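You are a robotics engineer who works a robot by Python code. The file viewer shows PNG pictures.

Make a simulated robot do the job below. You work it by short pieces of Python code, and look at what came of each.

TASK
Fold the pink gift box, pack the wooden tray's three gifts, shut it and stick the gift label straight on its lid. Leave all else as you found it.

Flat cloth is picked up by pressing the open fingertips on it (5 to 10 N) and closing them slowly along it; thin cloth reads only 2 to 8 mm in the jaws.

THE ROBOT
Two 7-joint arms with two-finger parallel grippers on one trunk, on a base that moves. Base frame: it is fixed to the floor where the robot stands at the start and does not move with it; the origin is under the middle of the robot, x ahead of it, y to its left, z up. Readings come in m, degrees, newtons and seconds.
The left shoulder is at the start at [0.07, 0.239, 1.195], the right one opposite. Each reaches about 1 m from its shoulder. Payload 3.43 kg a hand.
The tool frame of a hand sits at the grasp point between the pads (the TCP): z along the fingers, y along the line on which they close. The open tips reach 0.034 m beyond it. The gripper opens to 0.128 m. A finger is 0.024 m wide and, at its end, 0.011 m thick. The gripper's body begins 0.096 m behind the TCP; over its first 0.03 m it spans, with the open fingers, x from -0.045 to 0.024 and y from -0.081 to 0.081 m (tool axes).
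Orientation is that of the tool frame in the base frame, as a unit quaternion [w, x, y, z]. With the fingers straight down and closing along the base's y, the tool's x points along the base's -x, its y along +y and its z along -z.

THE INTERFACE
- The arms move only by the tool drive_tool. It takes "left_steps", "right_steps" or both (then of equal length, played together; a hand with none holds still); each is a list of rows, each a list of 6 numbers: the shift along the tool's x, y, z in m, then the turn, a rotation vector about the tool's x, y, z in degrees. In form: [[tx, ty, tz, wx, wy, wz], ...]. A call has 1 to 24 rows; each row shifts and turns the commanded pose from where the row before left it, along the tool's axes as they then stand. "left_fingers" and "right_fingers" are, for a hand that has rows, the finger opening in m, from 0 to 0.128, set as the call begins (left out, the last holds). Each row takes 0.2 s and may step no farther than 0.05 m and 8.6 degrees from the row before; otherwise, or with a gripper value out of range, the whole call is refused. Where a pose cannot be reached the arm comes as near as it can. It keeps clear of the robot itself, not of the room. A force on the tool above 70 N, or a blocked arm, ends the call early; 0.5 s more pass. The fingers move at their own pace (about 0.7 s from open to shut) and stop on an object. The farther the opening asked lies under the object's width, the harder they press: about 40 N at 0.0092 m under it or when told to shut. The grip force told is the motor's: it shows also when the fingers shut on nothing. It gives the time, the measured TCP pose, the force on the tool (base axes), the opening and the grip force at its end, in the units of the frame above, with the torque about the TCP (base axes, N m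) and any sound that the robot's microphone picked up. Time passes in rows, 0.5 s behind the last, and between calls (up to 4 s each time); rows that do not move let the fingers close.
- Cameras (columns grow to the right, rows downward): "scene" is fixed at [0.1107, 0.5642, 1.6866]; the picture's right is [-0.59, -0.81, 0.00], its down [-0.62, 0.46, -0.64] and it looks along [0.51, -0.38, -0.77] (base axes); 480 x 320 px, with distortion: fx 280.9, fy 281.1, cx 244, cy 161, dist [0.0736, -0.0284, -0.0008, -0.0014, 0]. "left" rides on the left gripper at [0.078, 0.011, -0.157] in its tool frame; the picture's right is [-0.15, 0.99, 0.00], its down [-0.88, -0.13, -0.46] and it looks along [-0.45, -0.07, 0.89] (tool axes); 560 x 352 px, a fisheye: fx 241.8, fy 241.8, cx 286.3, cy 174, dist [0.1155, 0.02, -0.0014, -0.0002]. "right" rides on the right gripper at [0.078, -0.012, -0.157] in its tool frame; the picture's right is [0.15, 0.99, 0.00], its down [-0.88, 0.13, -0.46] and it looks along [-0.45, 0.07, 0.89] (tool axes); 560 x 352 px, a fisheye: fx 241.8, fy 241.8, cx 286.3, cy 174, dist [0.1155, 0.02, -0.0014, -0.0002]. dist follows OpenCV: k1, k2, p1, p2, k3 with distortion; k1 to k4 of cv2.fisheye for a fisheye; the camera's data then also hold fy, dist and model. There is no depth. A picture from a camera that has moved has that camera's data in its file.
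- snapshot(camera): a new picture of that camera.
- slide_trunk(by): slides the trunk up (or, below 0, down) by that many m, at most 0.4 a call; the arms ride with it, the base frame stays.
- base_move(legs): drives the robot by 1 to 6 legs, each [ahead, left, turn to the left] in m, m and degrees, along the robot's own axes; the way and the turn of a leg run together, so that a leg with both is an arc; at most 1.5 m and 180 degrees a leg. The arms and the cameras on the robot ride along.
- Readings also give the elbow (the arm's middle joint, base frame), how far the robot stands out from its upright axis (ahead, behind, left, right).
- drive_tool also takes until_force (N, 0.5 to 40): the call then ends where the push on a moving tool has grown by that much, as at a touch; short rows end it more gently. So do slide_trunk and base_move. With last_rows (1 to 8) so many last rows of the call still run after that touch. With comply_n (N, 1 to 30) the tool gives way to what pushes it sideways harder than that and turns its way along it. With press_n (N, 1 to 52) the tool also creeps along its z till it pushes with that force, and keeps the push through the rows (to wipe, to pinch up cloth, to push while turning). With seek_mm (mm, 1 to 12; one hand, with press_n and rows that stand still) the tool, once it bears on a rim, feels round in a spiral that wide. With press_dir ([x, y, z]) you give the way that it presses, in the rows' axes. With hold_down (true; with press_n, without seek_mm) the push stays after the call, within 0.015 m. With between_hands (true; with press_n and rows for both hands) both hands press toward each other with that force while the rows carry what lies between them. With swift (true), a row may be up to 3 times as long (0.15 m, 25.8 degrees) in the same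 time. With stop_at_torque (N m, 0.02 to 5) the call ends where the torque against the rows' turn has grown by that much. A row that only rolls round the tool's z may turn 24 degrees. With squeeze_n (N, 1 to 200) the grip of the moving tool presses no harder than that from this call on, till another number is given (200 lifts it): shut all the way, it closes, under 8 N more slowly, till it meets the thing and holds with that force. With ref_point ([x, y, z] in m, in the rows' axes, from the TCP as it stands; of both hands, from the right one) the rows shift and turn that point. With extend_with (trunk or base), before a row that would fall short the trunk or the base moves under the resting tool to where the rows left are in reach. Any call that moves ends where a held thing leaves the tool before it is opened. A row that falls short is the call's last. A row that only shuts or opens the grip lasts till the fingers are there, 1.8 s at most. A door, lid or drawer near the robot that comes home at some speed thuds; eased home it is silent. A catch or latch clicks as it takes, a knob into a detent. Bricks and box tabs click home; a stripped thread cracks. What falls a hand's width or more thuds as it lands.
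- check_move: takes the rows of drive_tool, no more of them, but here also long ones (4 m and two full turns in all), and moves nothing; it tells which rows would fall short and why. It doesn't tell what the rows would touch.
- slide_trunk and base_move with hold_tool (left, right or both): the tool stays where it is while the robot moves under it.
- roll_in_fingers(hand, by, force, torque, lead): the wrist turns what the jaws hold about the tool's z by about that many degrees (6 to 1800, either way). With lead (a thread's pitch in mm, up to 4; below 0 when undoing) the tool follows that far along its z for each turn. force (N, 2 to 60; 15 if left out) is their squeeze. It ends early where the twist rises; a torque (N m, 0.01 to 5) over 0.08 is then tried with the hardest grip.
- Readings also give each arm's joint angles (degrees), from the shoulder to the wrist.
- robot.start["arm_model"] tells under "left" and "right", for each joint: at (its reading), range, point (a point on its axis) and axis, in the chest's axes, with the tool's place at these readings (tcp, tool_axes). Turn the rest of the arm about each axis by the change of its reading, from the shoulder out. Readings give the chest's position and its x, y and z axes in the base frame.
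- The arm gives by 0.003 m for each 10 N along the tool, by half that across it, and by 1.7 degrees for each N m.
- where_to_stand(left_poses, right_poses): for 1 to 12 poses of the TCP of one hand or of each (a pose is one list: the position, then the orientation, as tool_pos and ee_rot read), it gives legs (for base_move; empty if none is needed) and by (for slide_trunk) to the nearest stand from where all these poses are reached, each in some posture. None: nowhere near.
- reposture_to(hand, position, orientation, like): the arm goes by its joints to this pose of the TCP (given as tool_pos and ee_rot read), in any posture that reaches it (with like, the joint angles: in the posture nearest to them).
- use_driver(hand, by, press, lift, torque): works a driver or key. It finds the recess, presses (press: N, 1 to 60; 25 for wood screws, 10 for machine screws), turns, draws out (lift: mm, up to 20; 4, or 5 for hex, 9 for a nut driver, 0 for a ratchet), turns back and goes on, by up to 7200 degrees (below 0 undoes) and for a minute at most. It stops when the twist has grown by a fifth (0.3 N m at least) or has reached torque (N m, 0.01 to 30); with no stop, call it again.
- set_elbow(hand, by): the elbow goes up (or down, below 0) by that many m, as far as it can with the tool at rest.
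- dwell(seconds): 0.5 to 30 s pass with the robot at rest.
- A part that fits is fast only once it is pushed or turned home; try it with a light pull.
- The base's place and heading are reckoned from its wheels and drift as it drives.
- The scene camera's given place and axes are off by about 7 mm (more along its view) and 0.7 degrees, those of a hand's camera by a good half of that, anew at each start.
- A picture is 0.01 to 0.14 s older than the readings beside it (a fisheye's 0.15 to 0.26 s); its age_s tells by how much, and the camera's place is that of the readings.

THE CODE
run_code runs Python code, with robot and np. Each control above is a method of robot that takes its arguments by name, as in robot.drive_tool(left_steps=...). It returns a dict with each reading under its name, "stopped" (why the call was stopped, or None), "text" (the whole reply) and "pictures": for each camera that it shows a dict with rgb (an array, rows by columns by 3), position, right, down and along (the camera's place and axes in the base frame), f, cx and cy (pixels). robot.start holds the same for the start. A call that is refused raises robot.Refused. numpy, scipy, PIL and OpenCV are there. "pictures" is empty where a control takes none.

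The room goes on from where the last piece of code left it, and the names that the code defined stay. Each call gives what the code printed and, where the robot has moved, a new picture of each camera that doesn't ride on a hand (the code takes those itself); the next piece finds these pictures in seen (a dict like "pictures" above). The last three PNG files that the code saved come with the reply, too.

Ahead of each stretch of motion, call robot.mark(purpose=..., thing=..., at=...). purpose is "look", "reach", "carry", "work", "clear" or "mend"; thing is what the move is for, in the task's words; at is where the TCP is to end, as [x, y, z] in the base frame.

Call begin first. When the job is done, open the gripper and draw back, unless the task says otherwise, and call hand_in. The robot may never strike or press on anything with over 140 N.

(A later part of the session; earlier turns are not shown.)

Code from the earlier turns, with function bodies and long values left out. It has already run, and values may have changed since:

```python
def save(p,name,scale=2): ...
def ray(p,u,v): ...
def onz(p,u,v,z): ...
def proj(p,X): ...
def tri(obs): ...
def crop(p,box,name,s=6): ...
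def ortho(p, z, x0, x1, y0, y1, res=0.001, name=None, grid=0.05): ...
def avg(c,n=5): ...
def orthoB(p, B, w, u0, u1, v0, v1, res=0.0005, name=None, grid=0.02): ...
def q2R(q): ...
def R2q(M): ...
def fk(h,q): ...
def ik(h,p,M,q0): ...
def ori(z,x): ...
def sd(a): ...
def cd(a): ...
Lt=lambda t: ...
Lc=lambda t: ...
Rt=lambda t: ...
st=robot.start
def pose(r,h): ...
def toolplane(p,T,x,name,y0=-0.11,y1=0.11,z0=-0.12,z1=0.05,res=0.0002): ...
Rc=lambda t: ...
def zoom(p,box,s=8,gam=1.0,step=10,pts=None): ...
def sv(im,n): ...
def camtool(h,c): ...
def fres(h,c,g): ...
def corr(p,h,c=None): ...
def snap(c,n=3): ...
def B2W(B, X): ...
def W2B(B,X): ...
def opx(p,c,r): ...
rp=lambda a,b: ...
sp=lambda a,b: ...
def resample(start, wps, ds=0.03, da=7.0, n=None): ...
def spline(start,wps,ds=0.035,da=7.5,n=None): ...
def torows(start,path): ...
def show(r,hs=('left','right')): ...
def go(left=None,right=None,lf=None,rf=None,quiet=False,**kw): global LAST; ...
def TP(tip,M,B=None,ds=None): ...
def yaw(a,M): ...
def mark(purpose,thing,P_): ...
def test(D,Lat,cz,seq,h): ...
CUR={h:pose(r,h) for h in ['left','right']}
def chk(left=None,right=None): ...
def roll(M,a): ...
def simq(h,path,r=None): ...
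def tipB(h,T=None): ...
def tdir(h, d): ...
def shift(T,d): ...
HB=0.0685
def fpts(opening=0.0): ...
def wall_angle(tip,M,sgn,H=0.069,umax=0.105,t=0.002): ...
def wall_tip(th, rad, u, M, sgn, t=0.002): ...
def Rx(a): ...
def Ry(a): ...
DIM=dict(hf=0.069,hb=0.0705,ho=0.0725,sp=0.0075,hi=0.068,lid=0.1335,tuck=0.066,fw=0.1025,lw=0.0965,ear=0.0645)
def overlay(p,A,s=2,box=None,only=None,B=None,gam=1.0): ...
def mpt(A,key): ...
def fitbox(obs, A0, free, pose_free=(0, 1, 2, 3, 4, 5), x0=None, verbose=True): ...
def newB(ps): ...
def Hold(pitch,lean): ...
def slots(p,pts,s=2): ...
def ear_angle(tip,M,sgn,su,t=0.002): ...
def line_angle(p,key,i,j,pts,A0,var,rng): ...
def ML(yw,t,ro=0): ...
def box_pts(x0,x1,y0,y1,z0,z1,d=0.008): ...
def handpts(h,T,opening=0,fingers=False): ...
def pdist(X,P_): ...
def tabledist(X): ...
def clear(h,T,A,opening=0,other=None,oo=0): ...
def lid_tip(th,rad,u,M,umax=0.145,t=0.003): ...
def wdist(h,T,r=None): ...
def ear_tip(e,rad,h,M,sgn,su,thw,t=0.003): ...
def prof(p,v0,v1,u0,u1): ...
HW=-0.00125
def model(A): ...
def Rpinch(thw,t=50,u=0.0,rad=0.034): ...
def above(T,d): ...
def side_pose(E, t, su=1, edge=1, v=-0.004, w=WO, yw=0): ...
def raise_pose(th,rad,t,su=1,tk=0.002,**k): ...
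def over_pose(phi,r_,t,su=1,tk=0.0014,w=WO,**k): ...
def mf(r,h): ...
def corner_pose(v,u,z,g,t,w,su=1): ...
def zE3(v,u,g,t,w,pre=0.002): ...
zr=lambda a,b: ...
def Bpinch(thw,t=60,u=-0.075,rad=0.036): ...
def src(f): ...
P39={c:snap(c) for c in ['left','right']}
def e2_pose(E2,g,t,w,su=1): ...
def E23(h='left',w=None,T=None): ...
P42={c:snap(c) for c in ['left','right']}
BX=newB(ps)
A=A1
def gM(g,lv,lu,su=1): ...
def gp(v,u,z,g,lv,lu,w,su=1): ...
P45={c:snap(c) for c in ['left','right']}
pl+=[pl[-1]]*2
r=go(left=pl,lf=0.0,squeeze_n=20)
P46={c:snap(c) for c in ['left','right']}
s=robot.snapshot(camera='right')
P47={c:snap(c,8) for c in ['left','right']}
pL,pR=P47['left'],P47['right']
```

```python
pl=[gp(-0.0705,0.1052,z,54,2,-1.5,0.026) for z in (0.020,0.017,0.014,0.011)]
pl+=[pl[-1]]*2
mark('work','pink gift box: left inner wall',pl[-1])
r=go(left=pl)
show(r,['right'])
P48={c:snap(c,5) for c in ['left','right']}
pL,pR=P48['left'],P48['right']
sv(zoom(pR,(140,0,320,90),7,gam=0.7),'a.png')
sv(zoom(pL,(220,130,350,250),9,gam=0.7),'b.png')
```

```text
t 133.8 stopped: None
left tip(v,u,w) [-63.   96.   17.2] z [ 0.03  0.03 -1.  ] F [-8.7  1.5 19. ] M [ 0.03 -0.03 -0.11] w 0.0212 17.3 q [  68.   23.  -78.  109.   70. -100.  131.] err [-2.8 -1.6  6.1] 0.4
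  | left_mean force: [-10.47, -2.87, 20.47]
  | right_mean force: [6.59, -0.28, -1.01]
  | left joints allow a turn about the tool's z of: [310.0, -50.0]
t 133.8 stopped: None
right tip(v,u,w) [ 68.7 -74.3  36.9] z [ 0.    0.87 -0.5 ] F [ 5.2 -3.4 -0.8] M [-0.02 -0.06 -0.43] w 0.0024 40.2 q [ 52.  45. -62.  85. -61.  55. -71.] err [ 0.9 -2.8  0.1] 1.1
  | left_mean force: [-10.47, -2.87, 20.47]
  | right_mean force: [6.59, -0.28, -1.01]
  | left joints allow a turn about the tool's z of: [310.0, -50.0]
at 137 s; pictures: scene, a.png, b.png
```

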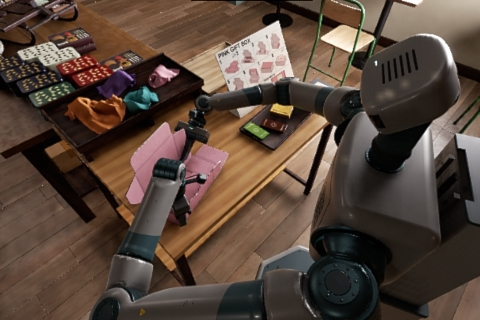

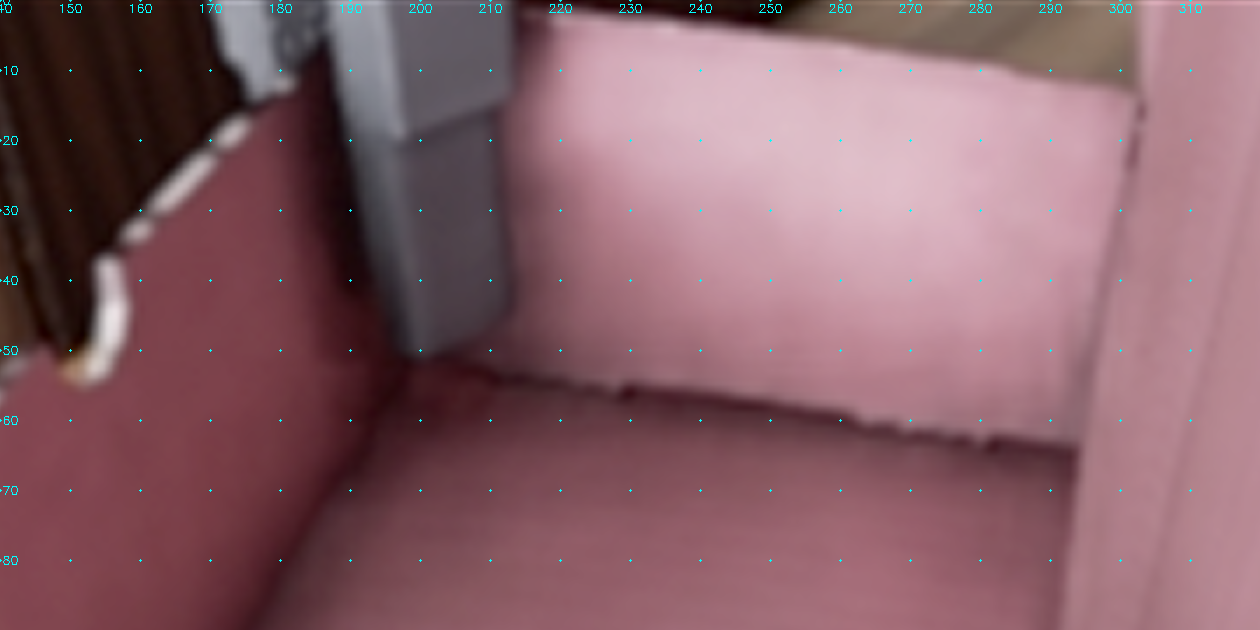

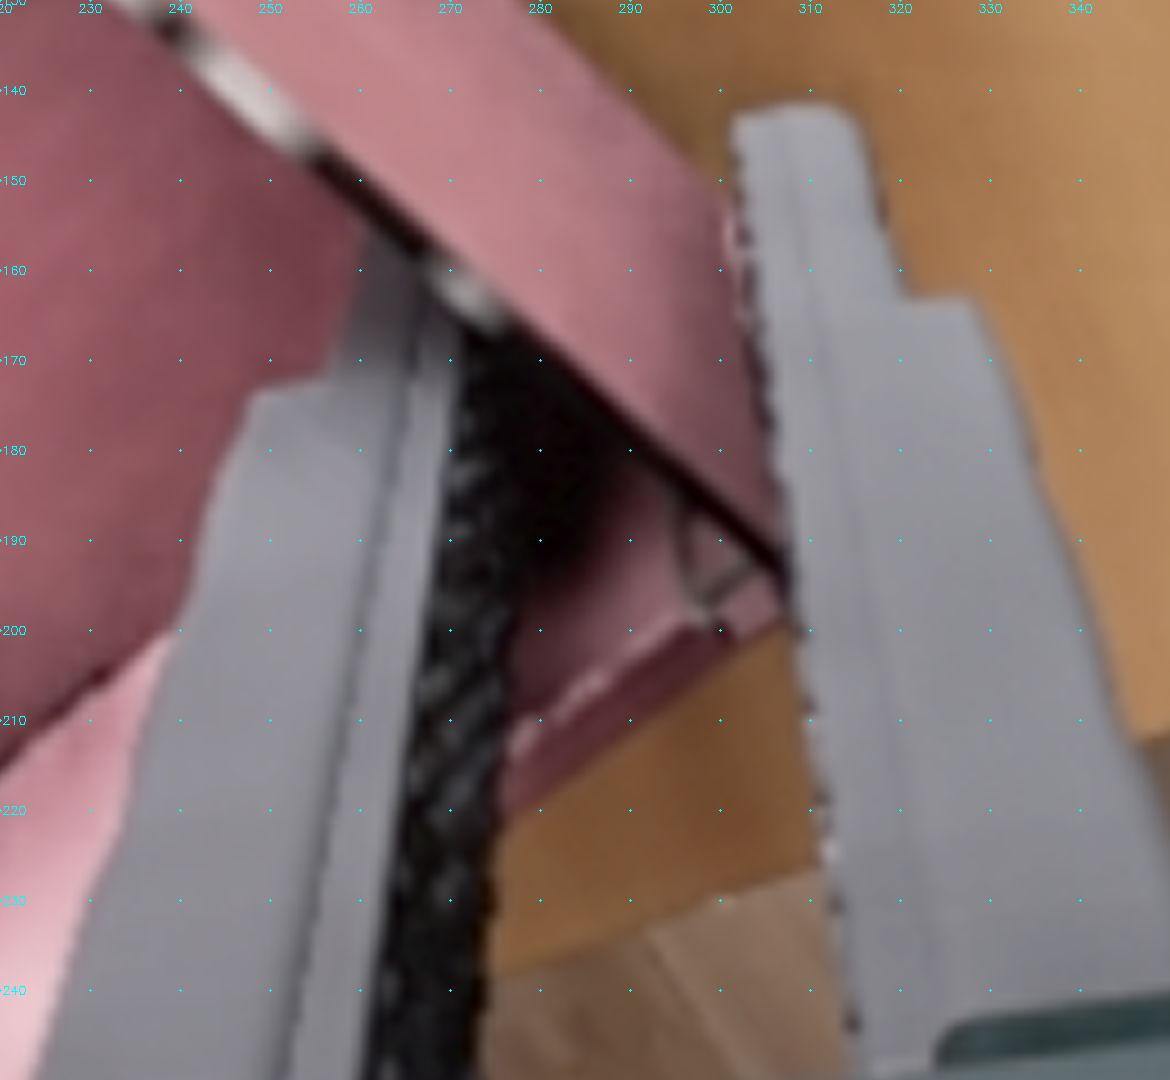

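```python
def cp(v,u,z,g,lv,lu,su=1): return TP(np.array([v,u*su,z]),gM(g,lv,lu,su))
pl=[cp(-0.0635,0.0965,0.018,51,2,-1),cp(-0.0655,0.0968,0.023,44,2,-1),cp(-0.066,0.097,0.028,36,2,-0.5),cp(-0.0645,0.098,0.032,28,2,0),cp(-0.058,0.0995,0.035,21,2,0),cp(-0.047,0.0995,0.037,16,2,0),cp(-0.036,0.100,0.038,12,2,0)]
pl2=[cp(-0.030,0.1015,0.038,5,2,0),cp(-0.028,0.1025,0.038,1,2,0)]
print(clear('left',pl2[-1],A,0.01,CUR['right'],0.003))
chk(left=pl+pl2)
mark('work','pink gift box: left inner wall',pl2[-1])
r=go(left=pl,lf=0.025)
show(r,['right'])
P49={c:snap(c) for c in ['left','right']}
pL,pR=P49['left'],P49['right']
sv(overlay(pR,A,4,box=(20,0,310,240),gam=0.8),'a.png')
sv(overlay(pL,A,3,box=(40,0,420,300),gam=0.8),'b.png')
```

```text
body: wL 37 tuck 48 lid 48 | fing: oL 0 iL 2 FL 3 | hands 160
every row is in reach
t 141.0 stopped: None
left tip(v,u,w) [-36.3 100.2  36.7] z [ 0.02  0.   -1.  ] F [-1.9  0.5  0.1] M [-0.1  -0.04 -0.01] w 0.0258 2.6 q [ 73.  23. -80. 105.  74. -97.  86.] err [ 0.1  0.1 -1.3] 0.8
  | left joints allow a turn about the tool's z of: [260.0, -90.0]
t 141.0 stopped: None
right tip(v,u,w) [ 68.  -71.4  36.5] z [-0.    0.87 -0.5 ] F [ 1.9 -0.2 -0.7] M [-0.01  0.   -0.27] w 0.0024 39.9 q [ 52.  45. -62.  85. -60.  55. -71.] err [ 0.4  0.  -0.4] 0.9
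  | left joints allow a turn about the tool's z of: [260.0, -90.0]
at 141 s; pictures: scene, a.png, b.png
```

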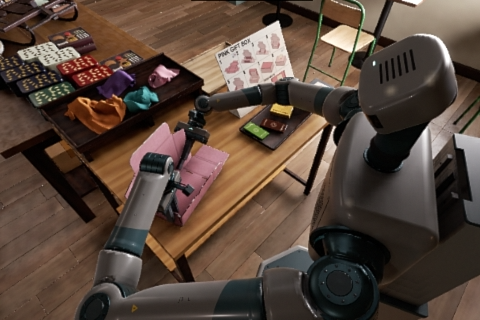

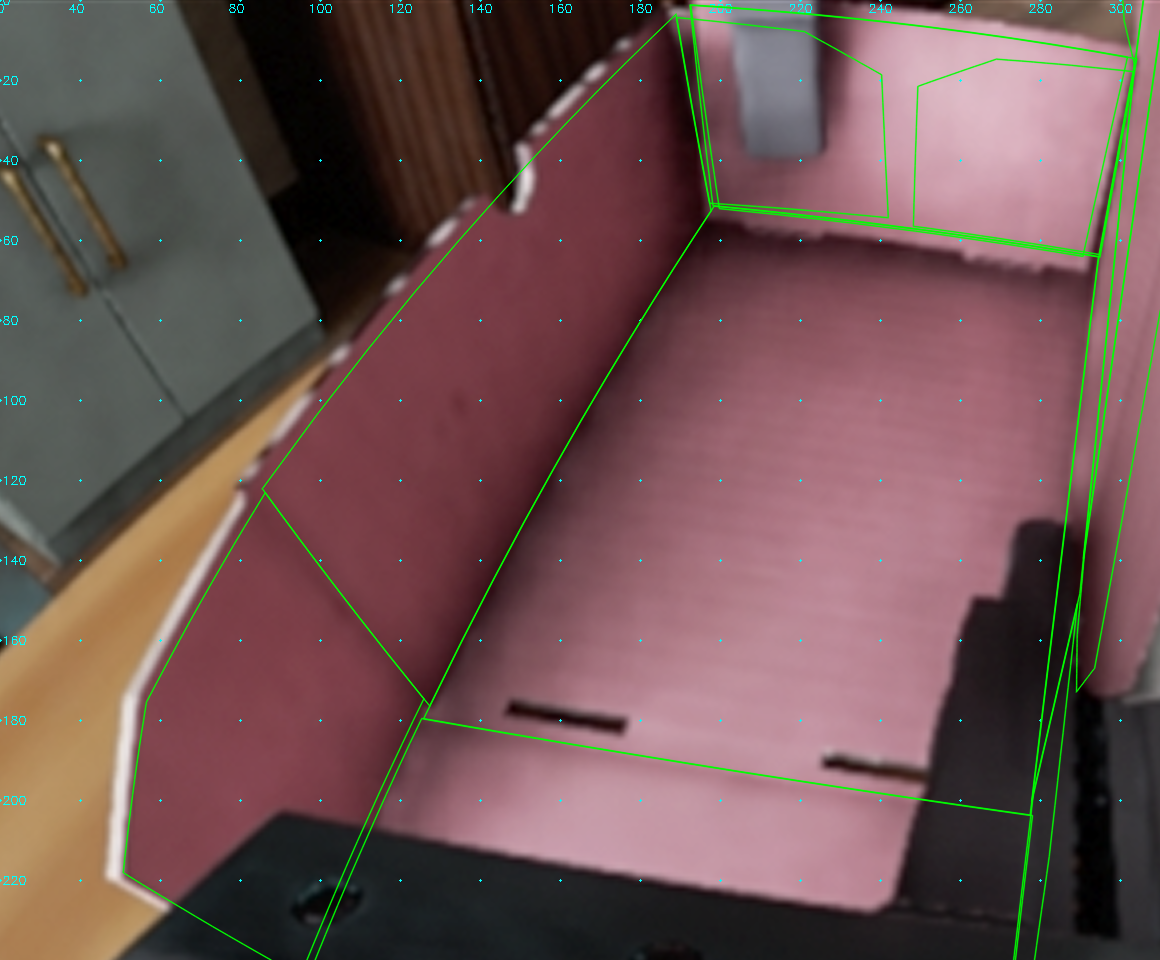

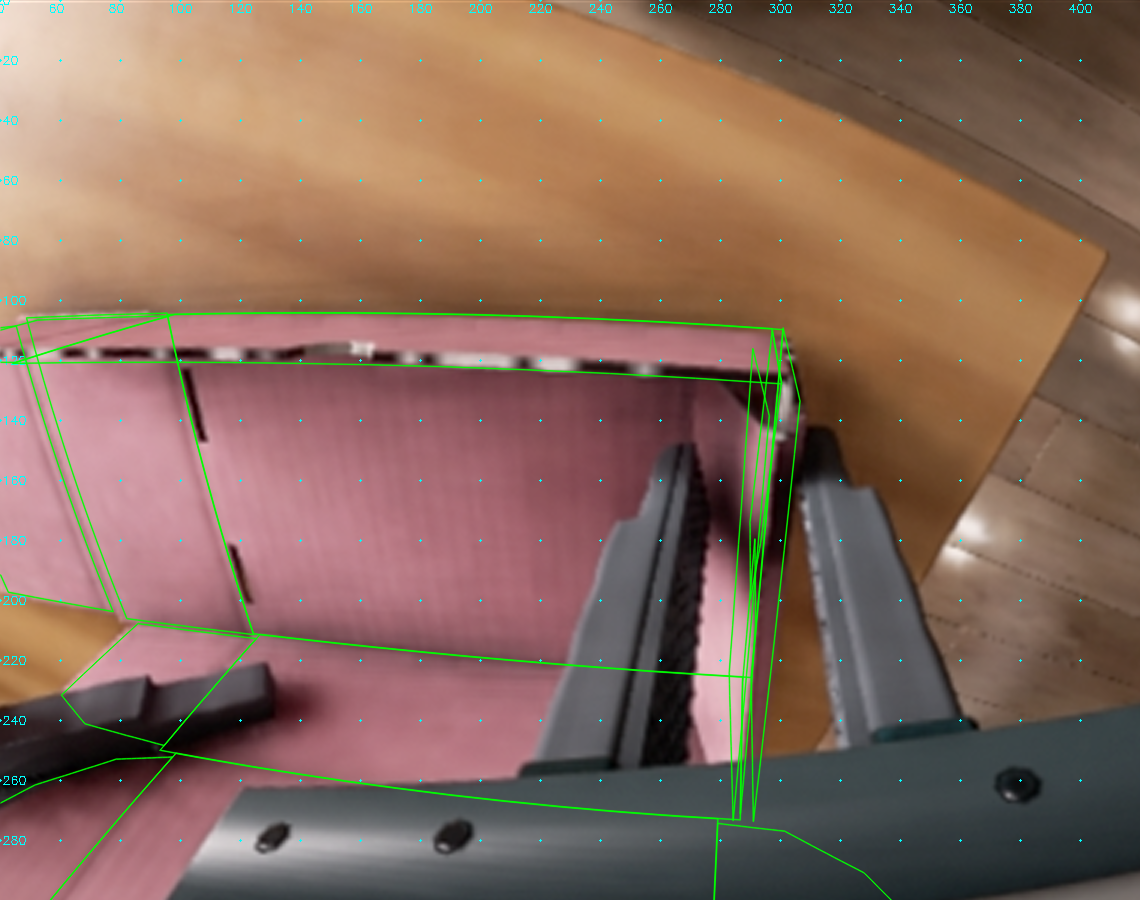

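```python
pl2=[cp(-0.031,0.1025,0.038,5,1,0),cp(-0.029,0.104,0.038,0.5,0,-0.5)]
pl2+=[pl2[-1]]*4
r=go(left=pl2,lf=0.0,squeeze_n=28)
show(r,['right'])
P50={c:snap(c) for c in ['left','right']}
pL,pR=P50['left'],P50['right']
sv(zoom(pR,(140,0,320,90),7,gam=0.7),'a.png')
sv(zoom(pL,(220,80,350,250),6,gam=0.7),'b.png')
```

```text
t 142.5 stopped: None
left tip(v,u,w) [-30.3 105.   36.9] z [-0.01  0.01 -1.  ] F [-7.5  5.4  0.8] M [-0.2   0.14 -0.38] w 0.0082 28.7 q [ 74.  23. -82. 102.  77. -96.  73.] err [-0.9  0.9 -1.1] 0.7
  | left_mean force: [-7.76, 0.89, 0.35]
  | right_mean force: [7.99, -0.74, -1.19]
  | left joints allow a turn about the tool's z of: [240.0, -100.0]
t 142.5 stopped: None
right tip(v,u,w) [ 70.9 -73.2  36.2] z [ 0.01  0.87 -0.5 ] F [ 7.5 -4.5 -1.3] M [ 0.1  -0.1  -0.61] w 0.0025 40.0 q [ 52.  45. -62.  85. -60.  55. -71.] err [ 3.  -1.7 -0.7] 1.3
  | left_mean force: [-7.76, 0.89, 0.35]
  | right_mean force: [7.99, -0.74, -1.19]
  | left joints allow a turn about the tool's z of: [240.0, -100.0]
at 143 s; pictures: scene, a.png, b.png
```

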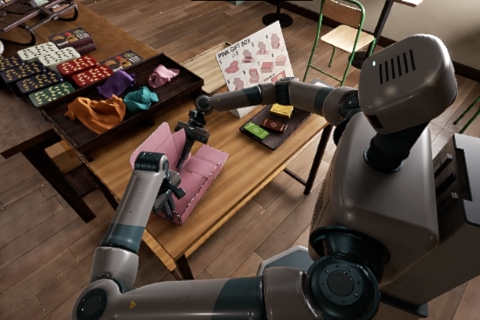

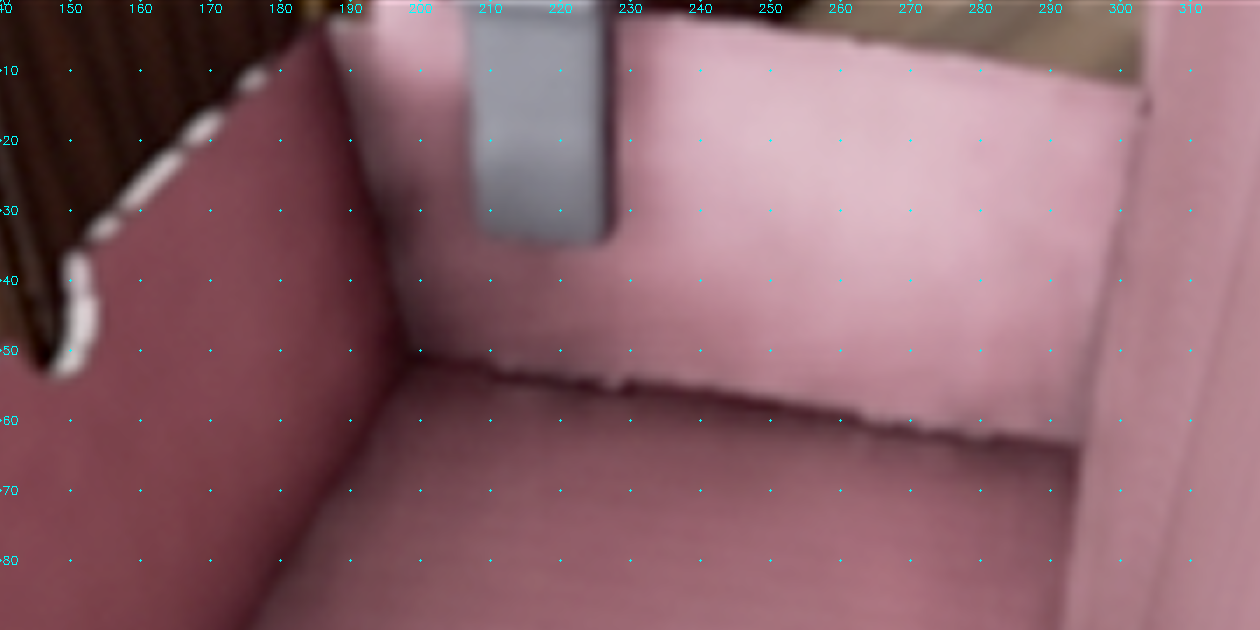

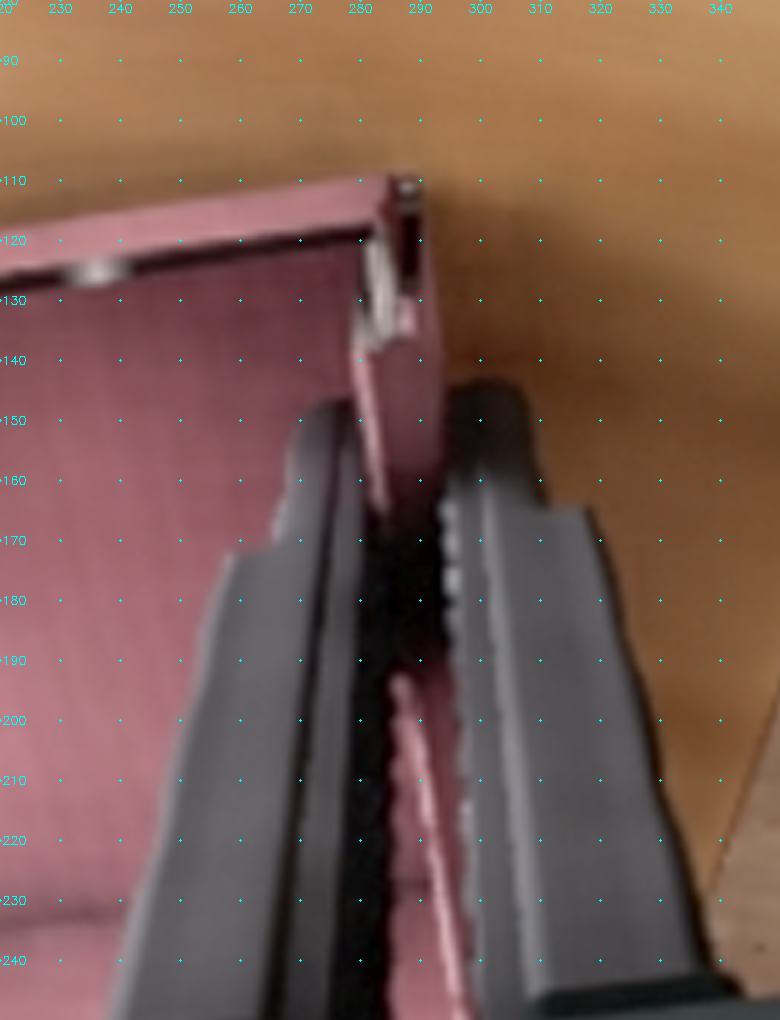

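```python
pl=[cp(v,0.1045,z,0.5,0,-0.5) for v,z in [(-0.032,0.034),(-0.034,0.030),(-0.034,0.026),(-0.034,0.022),(-0.034,0.019)]]
pl+=[pl[-1]]*2
mark('work','pink gift box: left inner wall',pl[-1])
r=go(left=pl)
show(r,['right'])
P51={c:snap(c) for c in ['left','right']}
pL,pR=P51['left'],P51['right']
sv(zoom(pR,(140,0,320,90),7,gam=0.7),'a.png')
sv(zoom(pL,(220,80,350,250),6,gam=0.7),'b.png')
```

```text
t 144.2 stopped: None
left tip(v,u,w) [-32.9 104.1  35. ] z [-0.    0.01 -1.  ] F [-1.3  4.9 37.2] M [-0.16  0.28 -0.44] w 0.0082 28.7 q [ 74.  23. -81. 102.  76. -96.  72.] err [ 1.2 -0.3 16. ] 0.4
  | left_mean force: [-3.67, 3.15, 36.37]
  | right_mean force: [7.06, -0.35, -0.9]
  | left joints allow a turn about the tool's z of: [240.0, -100.0]
t 144.2 stopped: None
right tip(v,u,w) [ 68.5 -72.9  36.4] z [ 0.    0.87 -0.5 ] F [ 6.3 -3.4 -0.2] M [ 0.08 -0.13 -0.52] w 0.0025 39.9 q [ 52.  45. -62.  85. -61.  55. -71.] err [ 0.6 -1.4 -0.6] 1.2
  | left_mean force: [-3.67, 3.15, 36.37]
  | right_mean force: [7.06, -0.35, -0.9]
  | left joints allow a turn about the tool's z of: [240.0, -100.0]
at 144 s; pictures: scene, a.png, b.png
```

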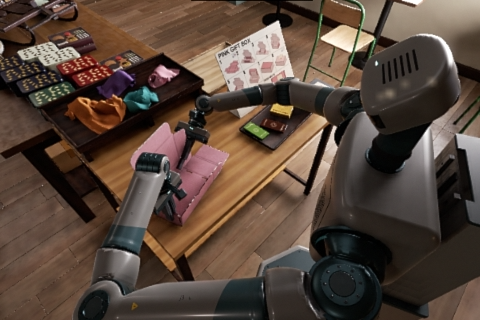

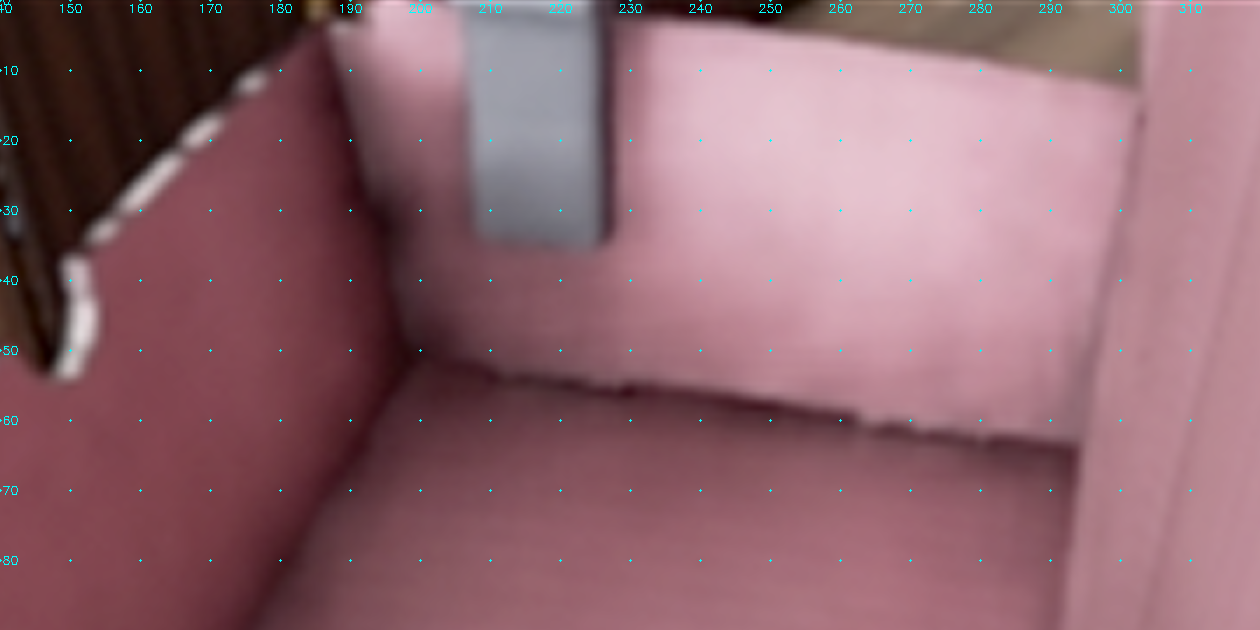

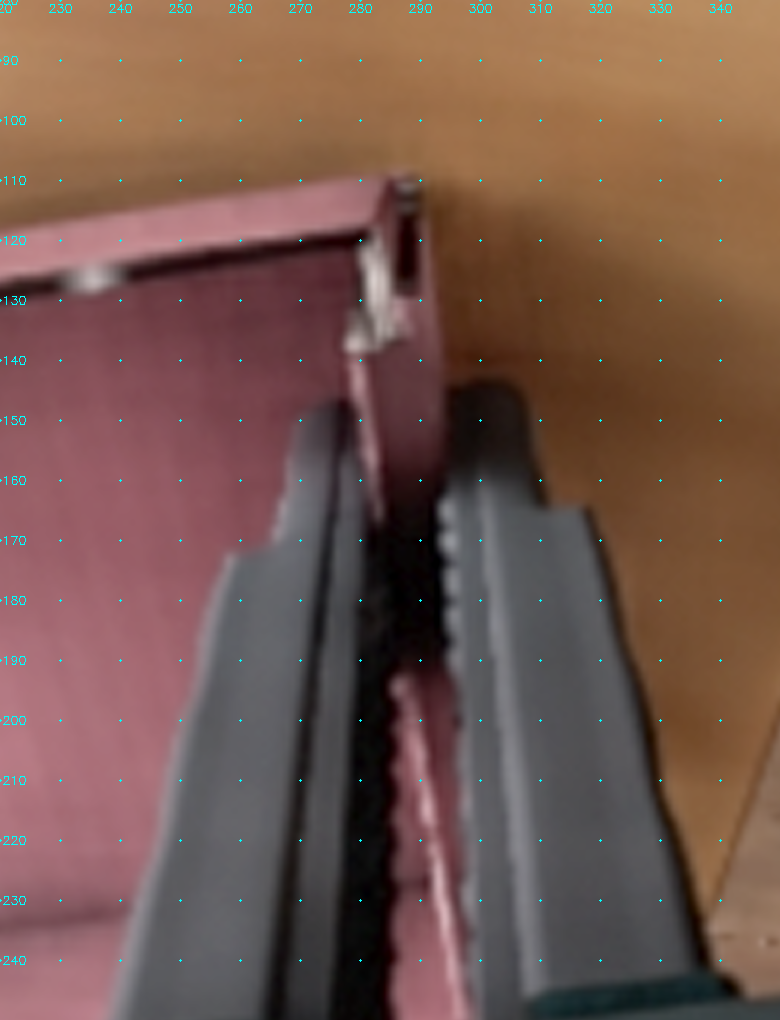

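```python
pl=[cp(-0.0345,0.1045,z,0.5,0,-0.5) for z in (0.016,0.013,0.010)]
pl+=[pl[-1]]*2
r=go(left=pl)
show(r,['right'])
P52={c:snap(c) for c in ['left','right']}
pL,pR=P52['left'],P52['right']
sv(zoom(pR,(140,0,320,90),7,gam=0.7),'a.png')
sv(zoom(pL,(220,80,350,250),6,gam=0.7),'b.png')
```

```text
t 145.3 stopped: None
left tip(v,u,w) [-32.4 105.1  25.1] z [-0.    0.01 -1.  ] F [-1.4  5.9 33.9] M [-0.08  0.06 -0.3 ] w 0.0088 23.6 q [ 73.  23. -82. 102.  75. -95.  72.] err [ 2.1  0.7 15.1] 0.4
  | left_mean force: [-3.3, 5.02, 34.24]
  | right_mean force: [6.71, -0.95, -0.84]
  | left joints allow a turn about the tool's z of: [240.0, -110.0]
t 145.3 stopped: None
right tip(v,u,w) [ 68.4 -72.9  36.3] z [ 0.    0.87 -0.5 ] F [ 6.3 -2.9 -0.7] M [-0.   -0.07 -0.5 ] w 0.0025 40.1 q [ 52.  45. -62.  85. -60.  55. -72.] err [ 0.6 -1.4 -0.5] 1.0
  | left_mean force: [-3.3, 5.02, 34.24]
  | right_mean force: [6.71, -0.95, -0.84]
  | left joints allow a turn about the tool's z of: [240.0, -110.0]
at 145 s; pictures: scene, a.png, b.png
```

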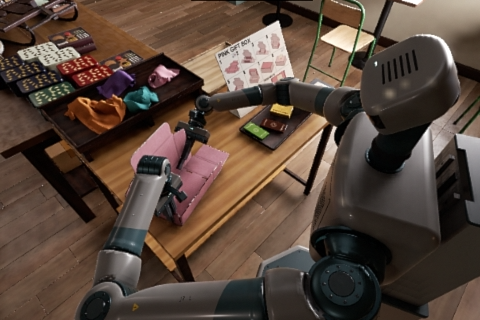

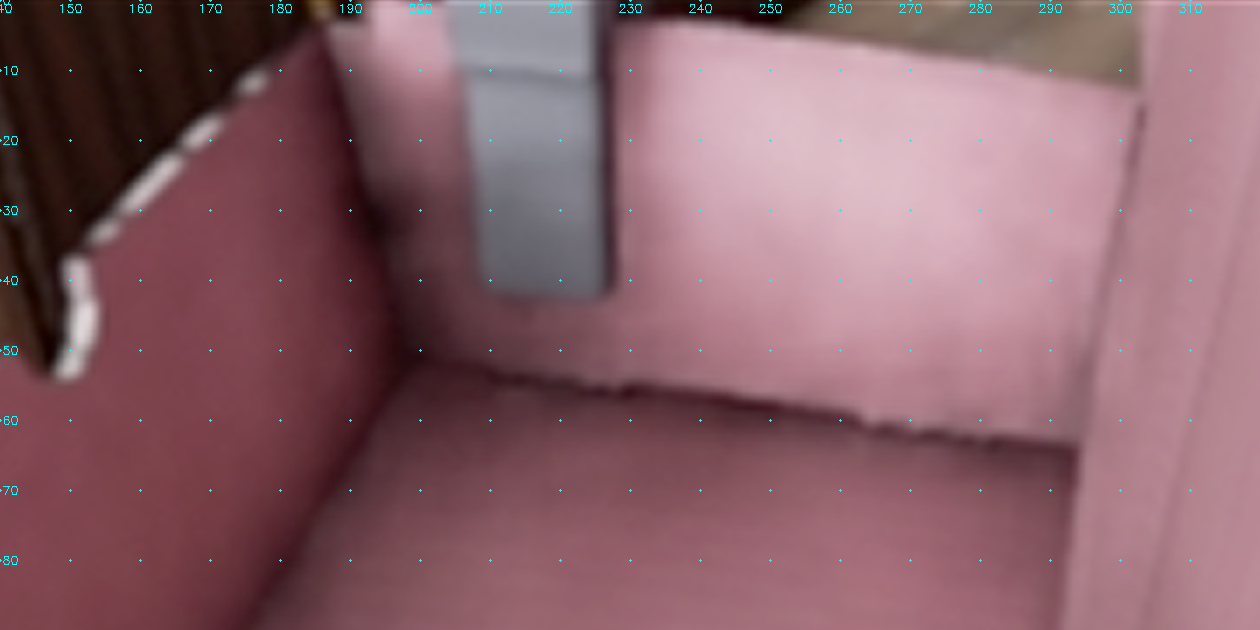

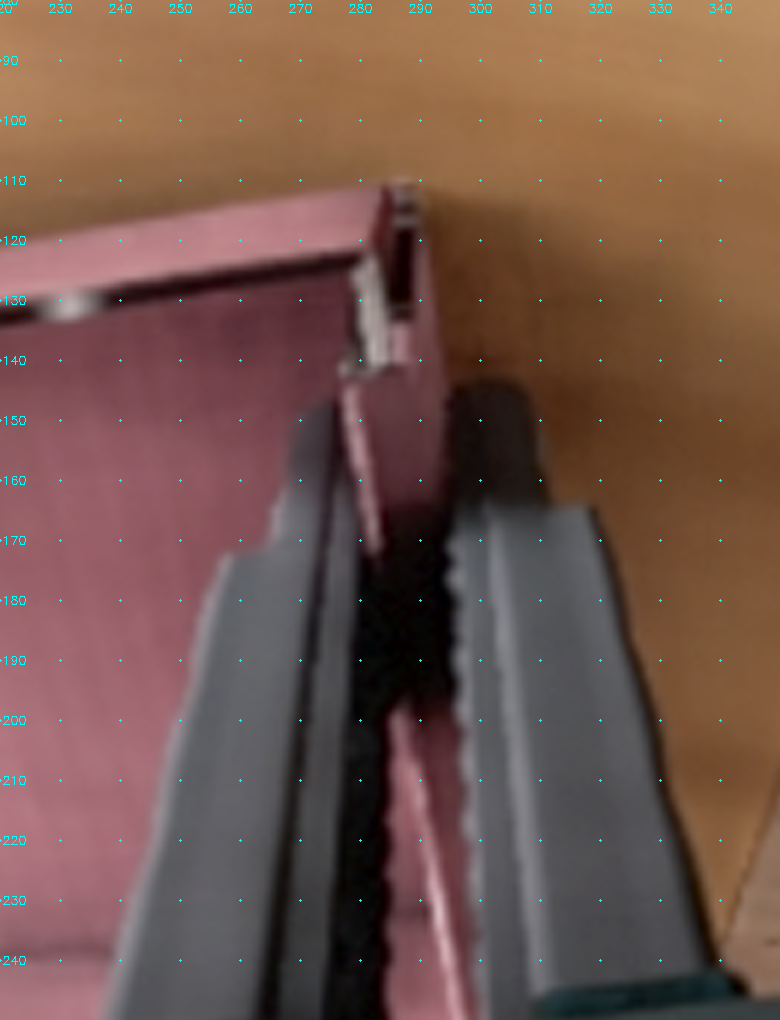

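```python
pl=[cp(-0.035,0.1055,0.010,0.5,0,-3.5),cp(-0.035,0.1065,0.010,0.5,0,-6.5)]+[cp(-0.035,0.1065,z,0.5,0,-6.5) for z in (0.0075,0.005,0.0025,0.0,-0.002)]
pl+=[pl[-1]]*2
chk(left=pl)
mark('work','pink gift box: left inner wall',pl[-1])
r=go(left=pl,lf=0.0,squeeze_n=34)
show(r,['right'])
P53={c:snap(c) for c in ['left','right']}
pL,pR=P53['left'],P53['right']
sv(zoom(pR,(140,0,320,90),7,gam=0.7),'a.png')
sv(zoom(pL,(220,80,350,250),6,gam=0.7),'b.png')
```

```text
every row is in reach
t 147.3 stopped: None
left tip(v,u,w) [-32.8 105.9  22.1] z [ 0.    0.06 -1.  ] F [-4.7 11.5 55.5] M [-1.62  0.15 -0.43] w 0.0104 40.5 q [ 74.  22. -83. 101.  74. -97.  73.] err [ 2.1  1.3 24.2] 3.1
  | left_mean force: [-10.58, 7.58, 55.7]
  | right_mean force: [9.7, 0.1, -3.53]
  | left joints allow a turn about the tool's z of: [250.0, -100.0]
t 147.3 stopped: None
right tip(v,u,w) [ 68.1 -72.9  36.3] z [ 0.    0.87 -0.5 ] F [ 8.1 -4.5 -2.6] M [ 0.11 -0.17 -0.45] w 0.0025 39.8 q [ 52.  45. -62.  84. -60.  55. -72.] err [ 0.4 -1.4 -0.6] 1.0
  | left_mean force: [-10.58, 7.58, 55.7]
  | right_mean force: [9.7, 0.1, -3.53]
  | left joints allow a turn about the tool's z of: [250.0, -100.0]
at 147 s; pictures: scene, a.png, b.png
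```

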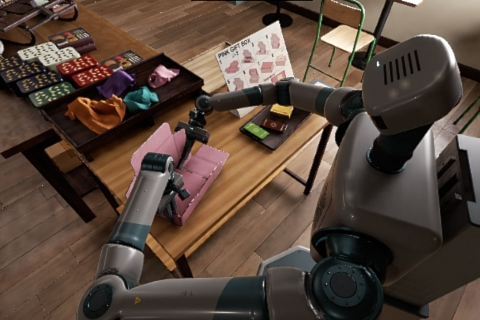

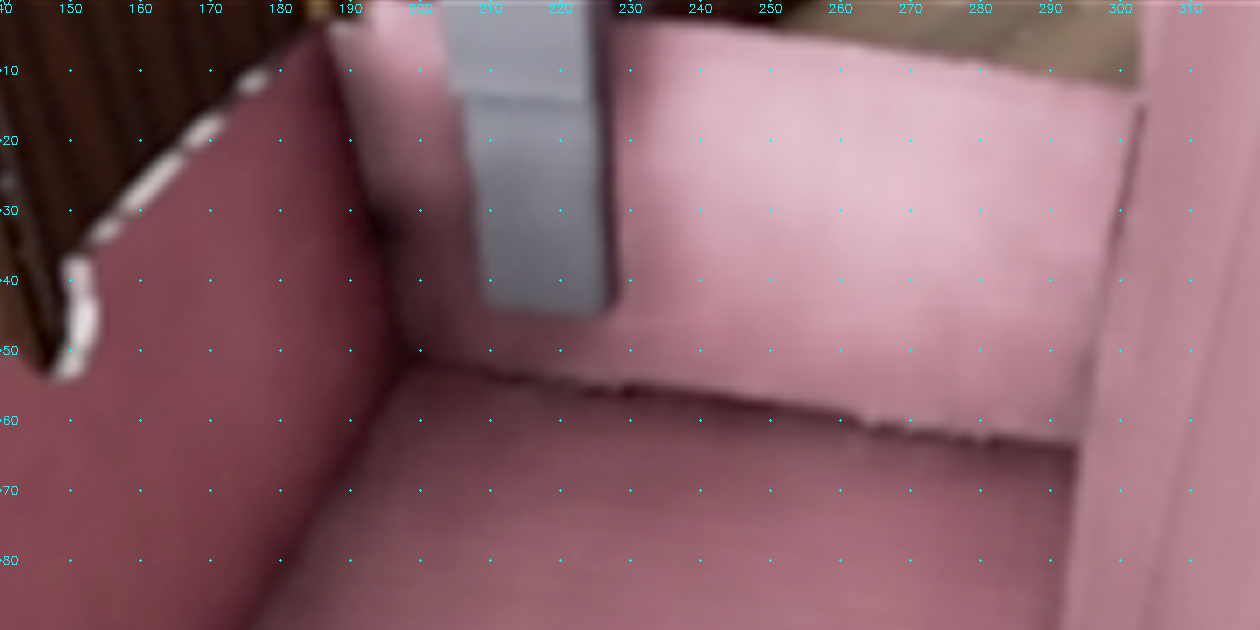

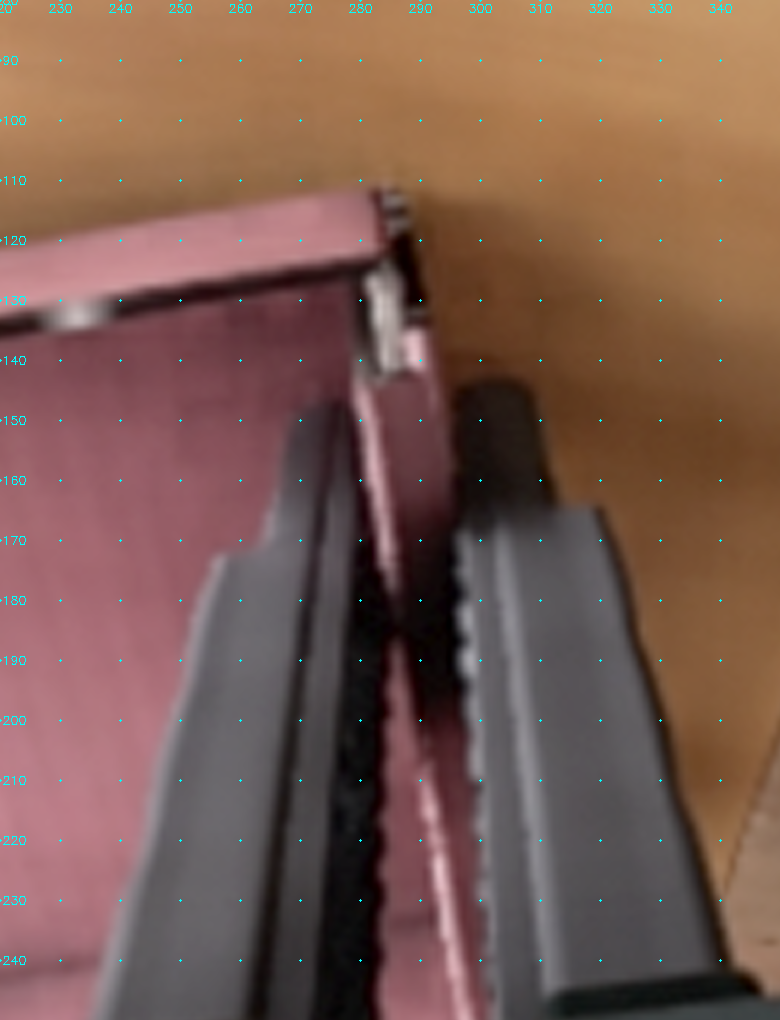

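```python
print(r['text']); print(list(st.keys()))
pl=[cp(-0.036,0.106,0.008,0.5,0,-4.5),cp(-0.037,0.1055,0.017,0.5,0,-2)]
r=go(left=pl)
show(r,['right'])
P54={c:snap(c,10) for c in ['left','right']}
pR=P54['right']
for nm,X in dict(slotB=[(.0225,.099,0),(.0505,.099,0),(.0225,.102,0),(.0505,.102,0)],top=[(.045,.0988,.0705),(.045,.0988,.0735),(0.0,.0988,.0705),(0.0,.0988,.0735)],bot=[(0,.0988,.0008),(0,.0988,.0025),(0,.0988,.004)]).items(): print(nm,proj(pR,B2W(BX,np.array(X))).round(1).tolist())
sv(zoom(pR,(225,45,300,75),16,gam=0.7),'a.png')
sv(zoom(P39['right'],(225,45,300,75),16,gam=0.7),'b.png')
sv(zoom(P42['right'],(225,45,300,75),16,gam=0.7),'c.png')
```

```text
time: 147.3
left_tool_pos: [0.6167, 0.4888, 0.859]
left_ee_rot: [-0.006, -0.245, 0.969, 0.029]
left_wrist_force: [-9.6, 7.9, 55.5]
left_mean force: [-10.58, 7.58, 55.7]
left_moment: [-1.5, -0.63, -0.43]
left_gripper_width: 0.0104
left_gripper_force: 40.5
left_joint angles: [73.5, 21.6, -83.0, 101.2, 74.0, -96.8, 73.0]
left_elbow: [0.3607, 0.6926, 1.0808]
right_tool_pos: [0.8032, 0.3547, 0.8562]
right_ee_rot: [-0.429, 0.441, 0.745, 0.26]
right_wrist_force: [9.3, -0.1, -2.6]
right_mean force: [9.7, 0.1, -3.53]
right_moment: [0.18, -0.1, -0.45]
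right_gripper_width: 0.0025
right_gripper_force: 39.8
right_joint angles: [51.9, 45.0, -61.8, 84.5, -60.4, 55.0, -71.8]
right_elbow: [0.7414, -0.1247, 1.0085]
left joints allow a turn about the tool's z of: [250.0, -100.0]
trunk travel left (down, up): [-0.675, 0.265]
robot x, y, heading: [0.1726, 0.1276, 33.5]
stands out: [0.707, 0.299, 0.433, 0.608]
chest position: [0.1769, 0.1287, 1.1943]
chest axes: [[0.8345, 0.551, -0.0004], [-0.551, 0.8345, 0.0004], [0.0006, -0.0001, 1.0]]
['stopped', 'text', 'time', 'left_tool_pos', 'left_ee_rot', 'left_wrist_force', 'left_moment', 'left_gripper_width', 'left_gripper_force', 'left_joint angles', 'left_elbow', 'right_tool_pos', 'right_ee_rot', 'right_wrist_force', 'right_moment', 'right_gripper_width', 'right_gripper_force', 'right_joint angles', 'right_elbow', 'trunk travel left (down, up)', 'robot x, y, heading', 'stands out', 'chest position', 'chest axes', 'pictures', 'arm_model']
t 148.3 stopped: None
left tip(v,u,w) [-35.8 105.5  22.4] z [ 0.    0.01 -1.  ] F [-0.1  1.5 10.4] M [-0.89 -0.52 -0.12] w 0.0085 39.9 q [ 73.  23. -82. 104.  74. -95.  74.] err [1.  0.8 5.4] 1.4
  | left joints allow a turn about the tool's z of: [240.0, -100.0]
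t 148.3 stopped: None
right tip(v,u,w) [ 68.7 -71.4  36.7] z [-0.01  0.87 -0.5 ] F [ 3.4 -0.5 -1.9] M [-0.05 -0.07 -0.28] w 0.0025 40.2 q [ 52.  45. -62.  85. -60.  55. -72.] err [ 1.2  0.1 -0.2] 0.6
  | left joints allow a turn about the tool's z of: [240.0, -100.0]
slotB [[261.1, 61.4], [281.4, 64.6], [261.5, 60.3], [281.7, 63.5]]
top [[284.2, 13.4], [284.6, 10.9], [246.3, 7.9], [246.4, 5.4]]
bot [[244.9, 58.7], [244.9, 57.6], [244.9, 56.6]]
at 148 s; pictures: scene, a.png, b.png, c.png
```

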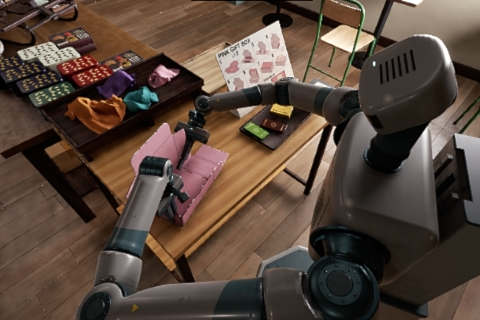

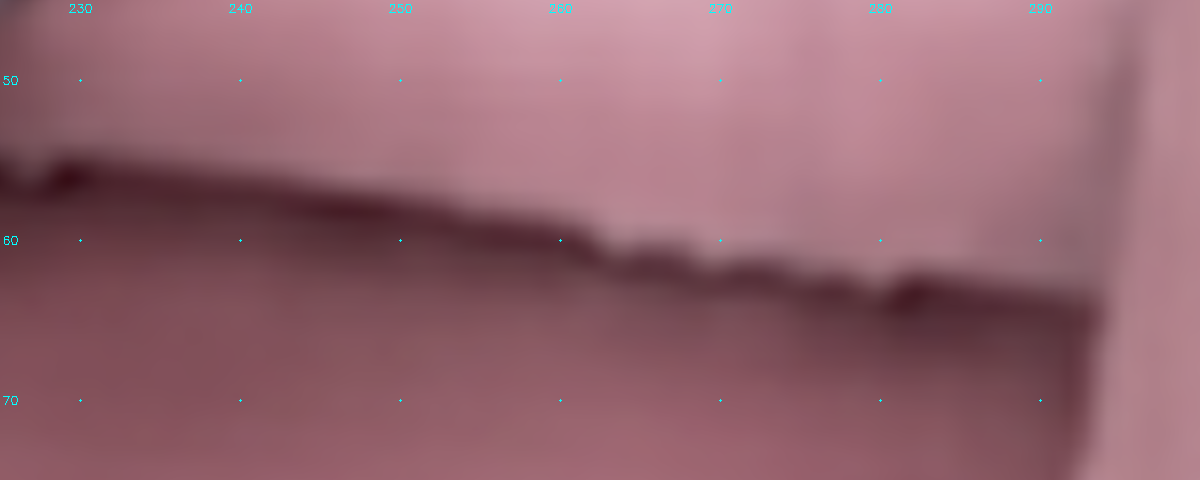

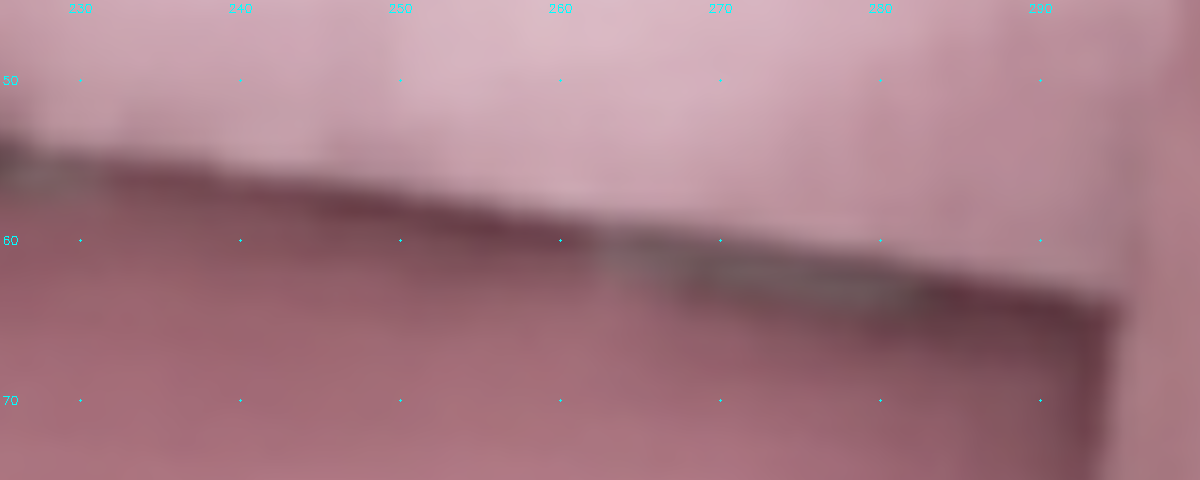

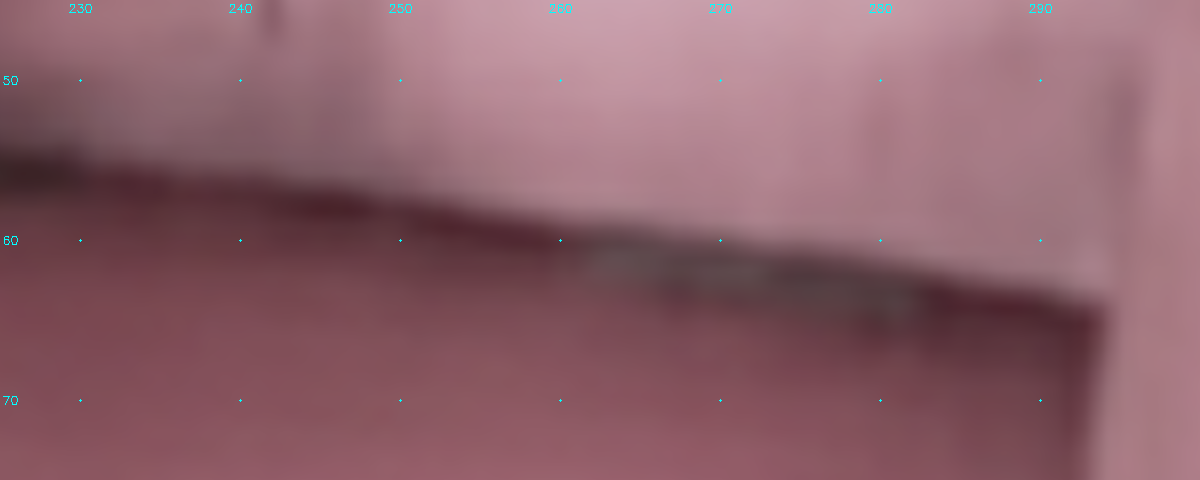

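```python
A.update(F=83,B=90,iL=180,aL=58,oL=90,FL=90,BL=90)
def ear_f(e,rad,h,M,sgn,su,thw,w,side,t=0.002):
    # one finger (side=+1: tool +y) of a hand opened to w pushes the ear's outer face
    d=np.array([sgn*cd(thw),0,sd(thw)]); nw=np.array([-sgn*sd(thw),0,cd(thw)]); uu=np.array([0,su,0.])
    de=uu*cd(e)+nw*sd(e); n=-uu*sd(e)+nw*cd(e)
    C=np.array([[x,side*(w/2+y),0] for x in (-.011,.011) for y in (0,.011)])@M.T
    wgt=np.exp((C@n-np.max(C@n))/0.002); c=(C*wgt[:,None]).sum(0)/wgt.sum()
    return np.array([sgn*HB,su*DIM['fw'],HW])+d*(h-c@d)+de*(rad-c@de)-n*(np.max(C@n)+t)
M=Rc(60); WE=0.032
wp=[TP(np.array([HB,-0.11,0.035]),M),TP(np.array([HB-0.003,-0.148,0.036]),M)]
fold=[TP(ear_f(e,0.043,0.045,M,1,-1,90,WE,1),M) for e in (0,20,40,60,80,100,118,133)]
pr=spline(CUR['right'],wp)+fold
for p,e in zip(pr,[0]*(len(pr)-8)+[0,20,40,60,80,100,118,133]): print(e,np.round(tipB('right',p)*1000),clear('right',p,dict(A,BR=e),WE))
Mp=yaw(-42,Rc(68)); Ms=yaw(-33,Rc(70))
def lead(M,d):
    C=np.array([[x,y,0] for x in (-.011,.011) for y in (-.011,.011)])@M.T; return C[np.argmax(C@np.array(d,float))]
push=TP(np.array([-0.0675,0.055,0.060])-lead(Mp,[1,0,0]),Mp)
press=TP(np.array([0.025,0.101,0.0735])+0.011*Ms[:,0],Ms)
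A2=dict(A,BR=66)
for T in (push,press): print(np.round(tipB('right',T)*1000),clear('right',T,A2,0,CUR['left'],0.009),wdist('right',T))
```

```text
0 [ 68. -97.  35.] body: wR 40 BR 60 iR 62 | fing: BR 15 B 15 wR 21 | 
0 [  68. -123.   35.] body: iR 62 table 64 wR 65 | fing: BR 15 B 20 oR 25 | 
0 [  66. -148.   36.] body: table 65 iR 70 wR 90 | fing: BR 12 oR 26 table 28 | 
0 [  55. -147.   44.] body: table 72 iR 76 wR 89 | fing: BR 1 wR 32 oR 34 | 
20 [  40. -149.   37.] body: table 65 iR 71 wR 91 | fing: BR 1 oR 27 table 29 | 
40 [  26. -143.   35.] body: table 63 iR 67 wR 86 | fing: BR 1 oR 25 table 27 | 
60 [  16. -133.   34.] body: iR 63 table 63 wR 75 | fing: BR 1 oR 25 table 26 | 
80 [   8. -119.   34.] body: iR 61 wR 62 table 63 | fing: BR 1 oR 25 table 26 | 
100 [   2. -104.   34.] body: wR 47 iR 61 table 63 | fing: BR 1 oR 25 base 25 | 
118 [  3. -91.  34.] body: wR 34 FR 54 iR 61 | fing: BR 1 base 25 table 26 | 
133 [  9. -81.  35.] body: wR 24 FR 47 iR 61 | fing: BR 1 base 25 table 27 | 
[-78.  59.  50.] body: F 34 FR 38 table 59 | fing: F 0 FL 34 iL 35 | hands 32 0.3674337202841633
[ 27. 104.  84.] body: F 18 lid 37 FR 50 | fing: iL 0 oL 3 BL 9 | hands 4 0.4635818182566971
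at 148 s; pictures: none, as the robot has not moved
```

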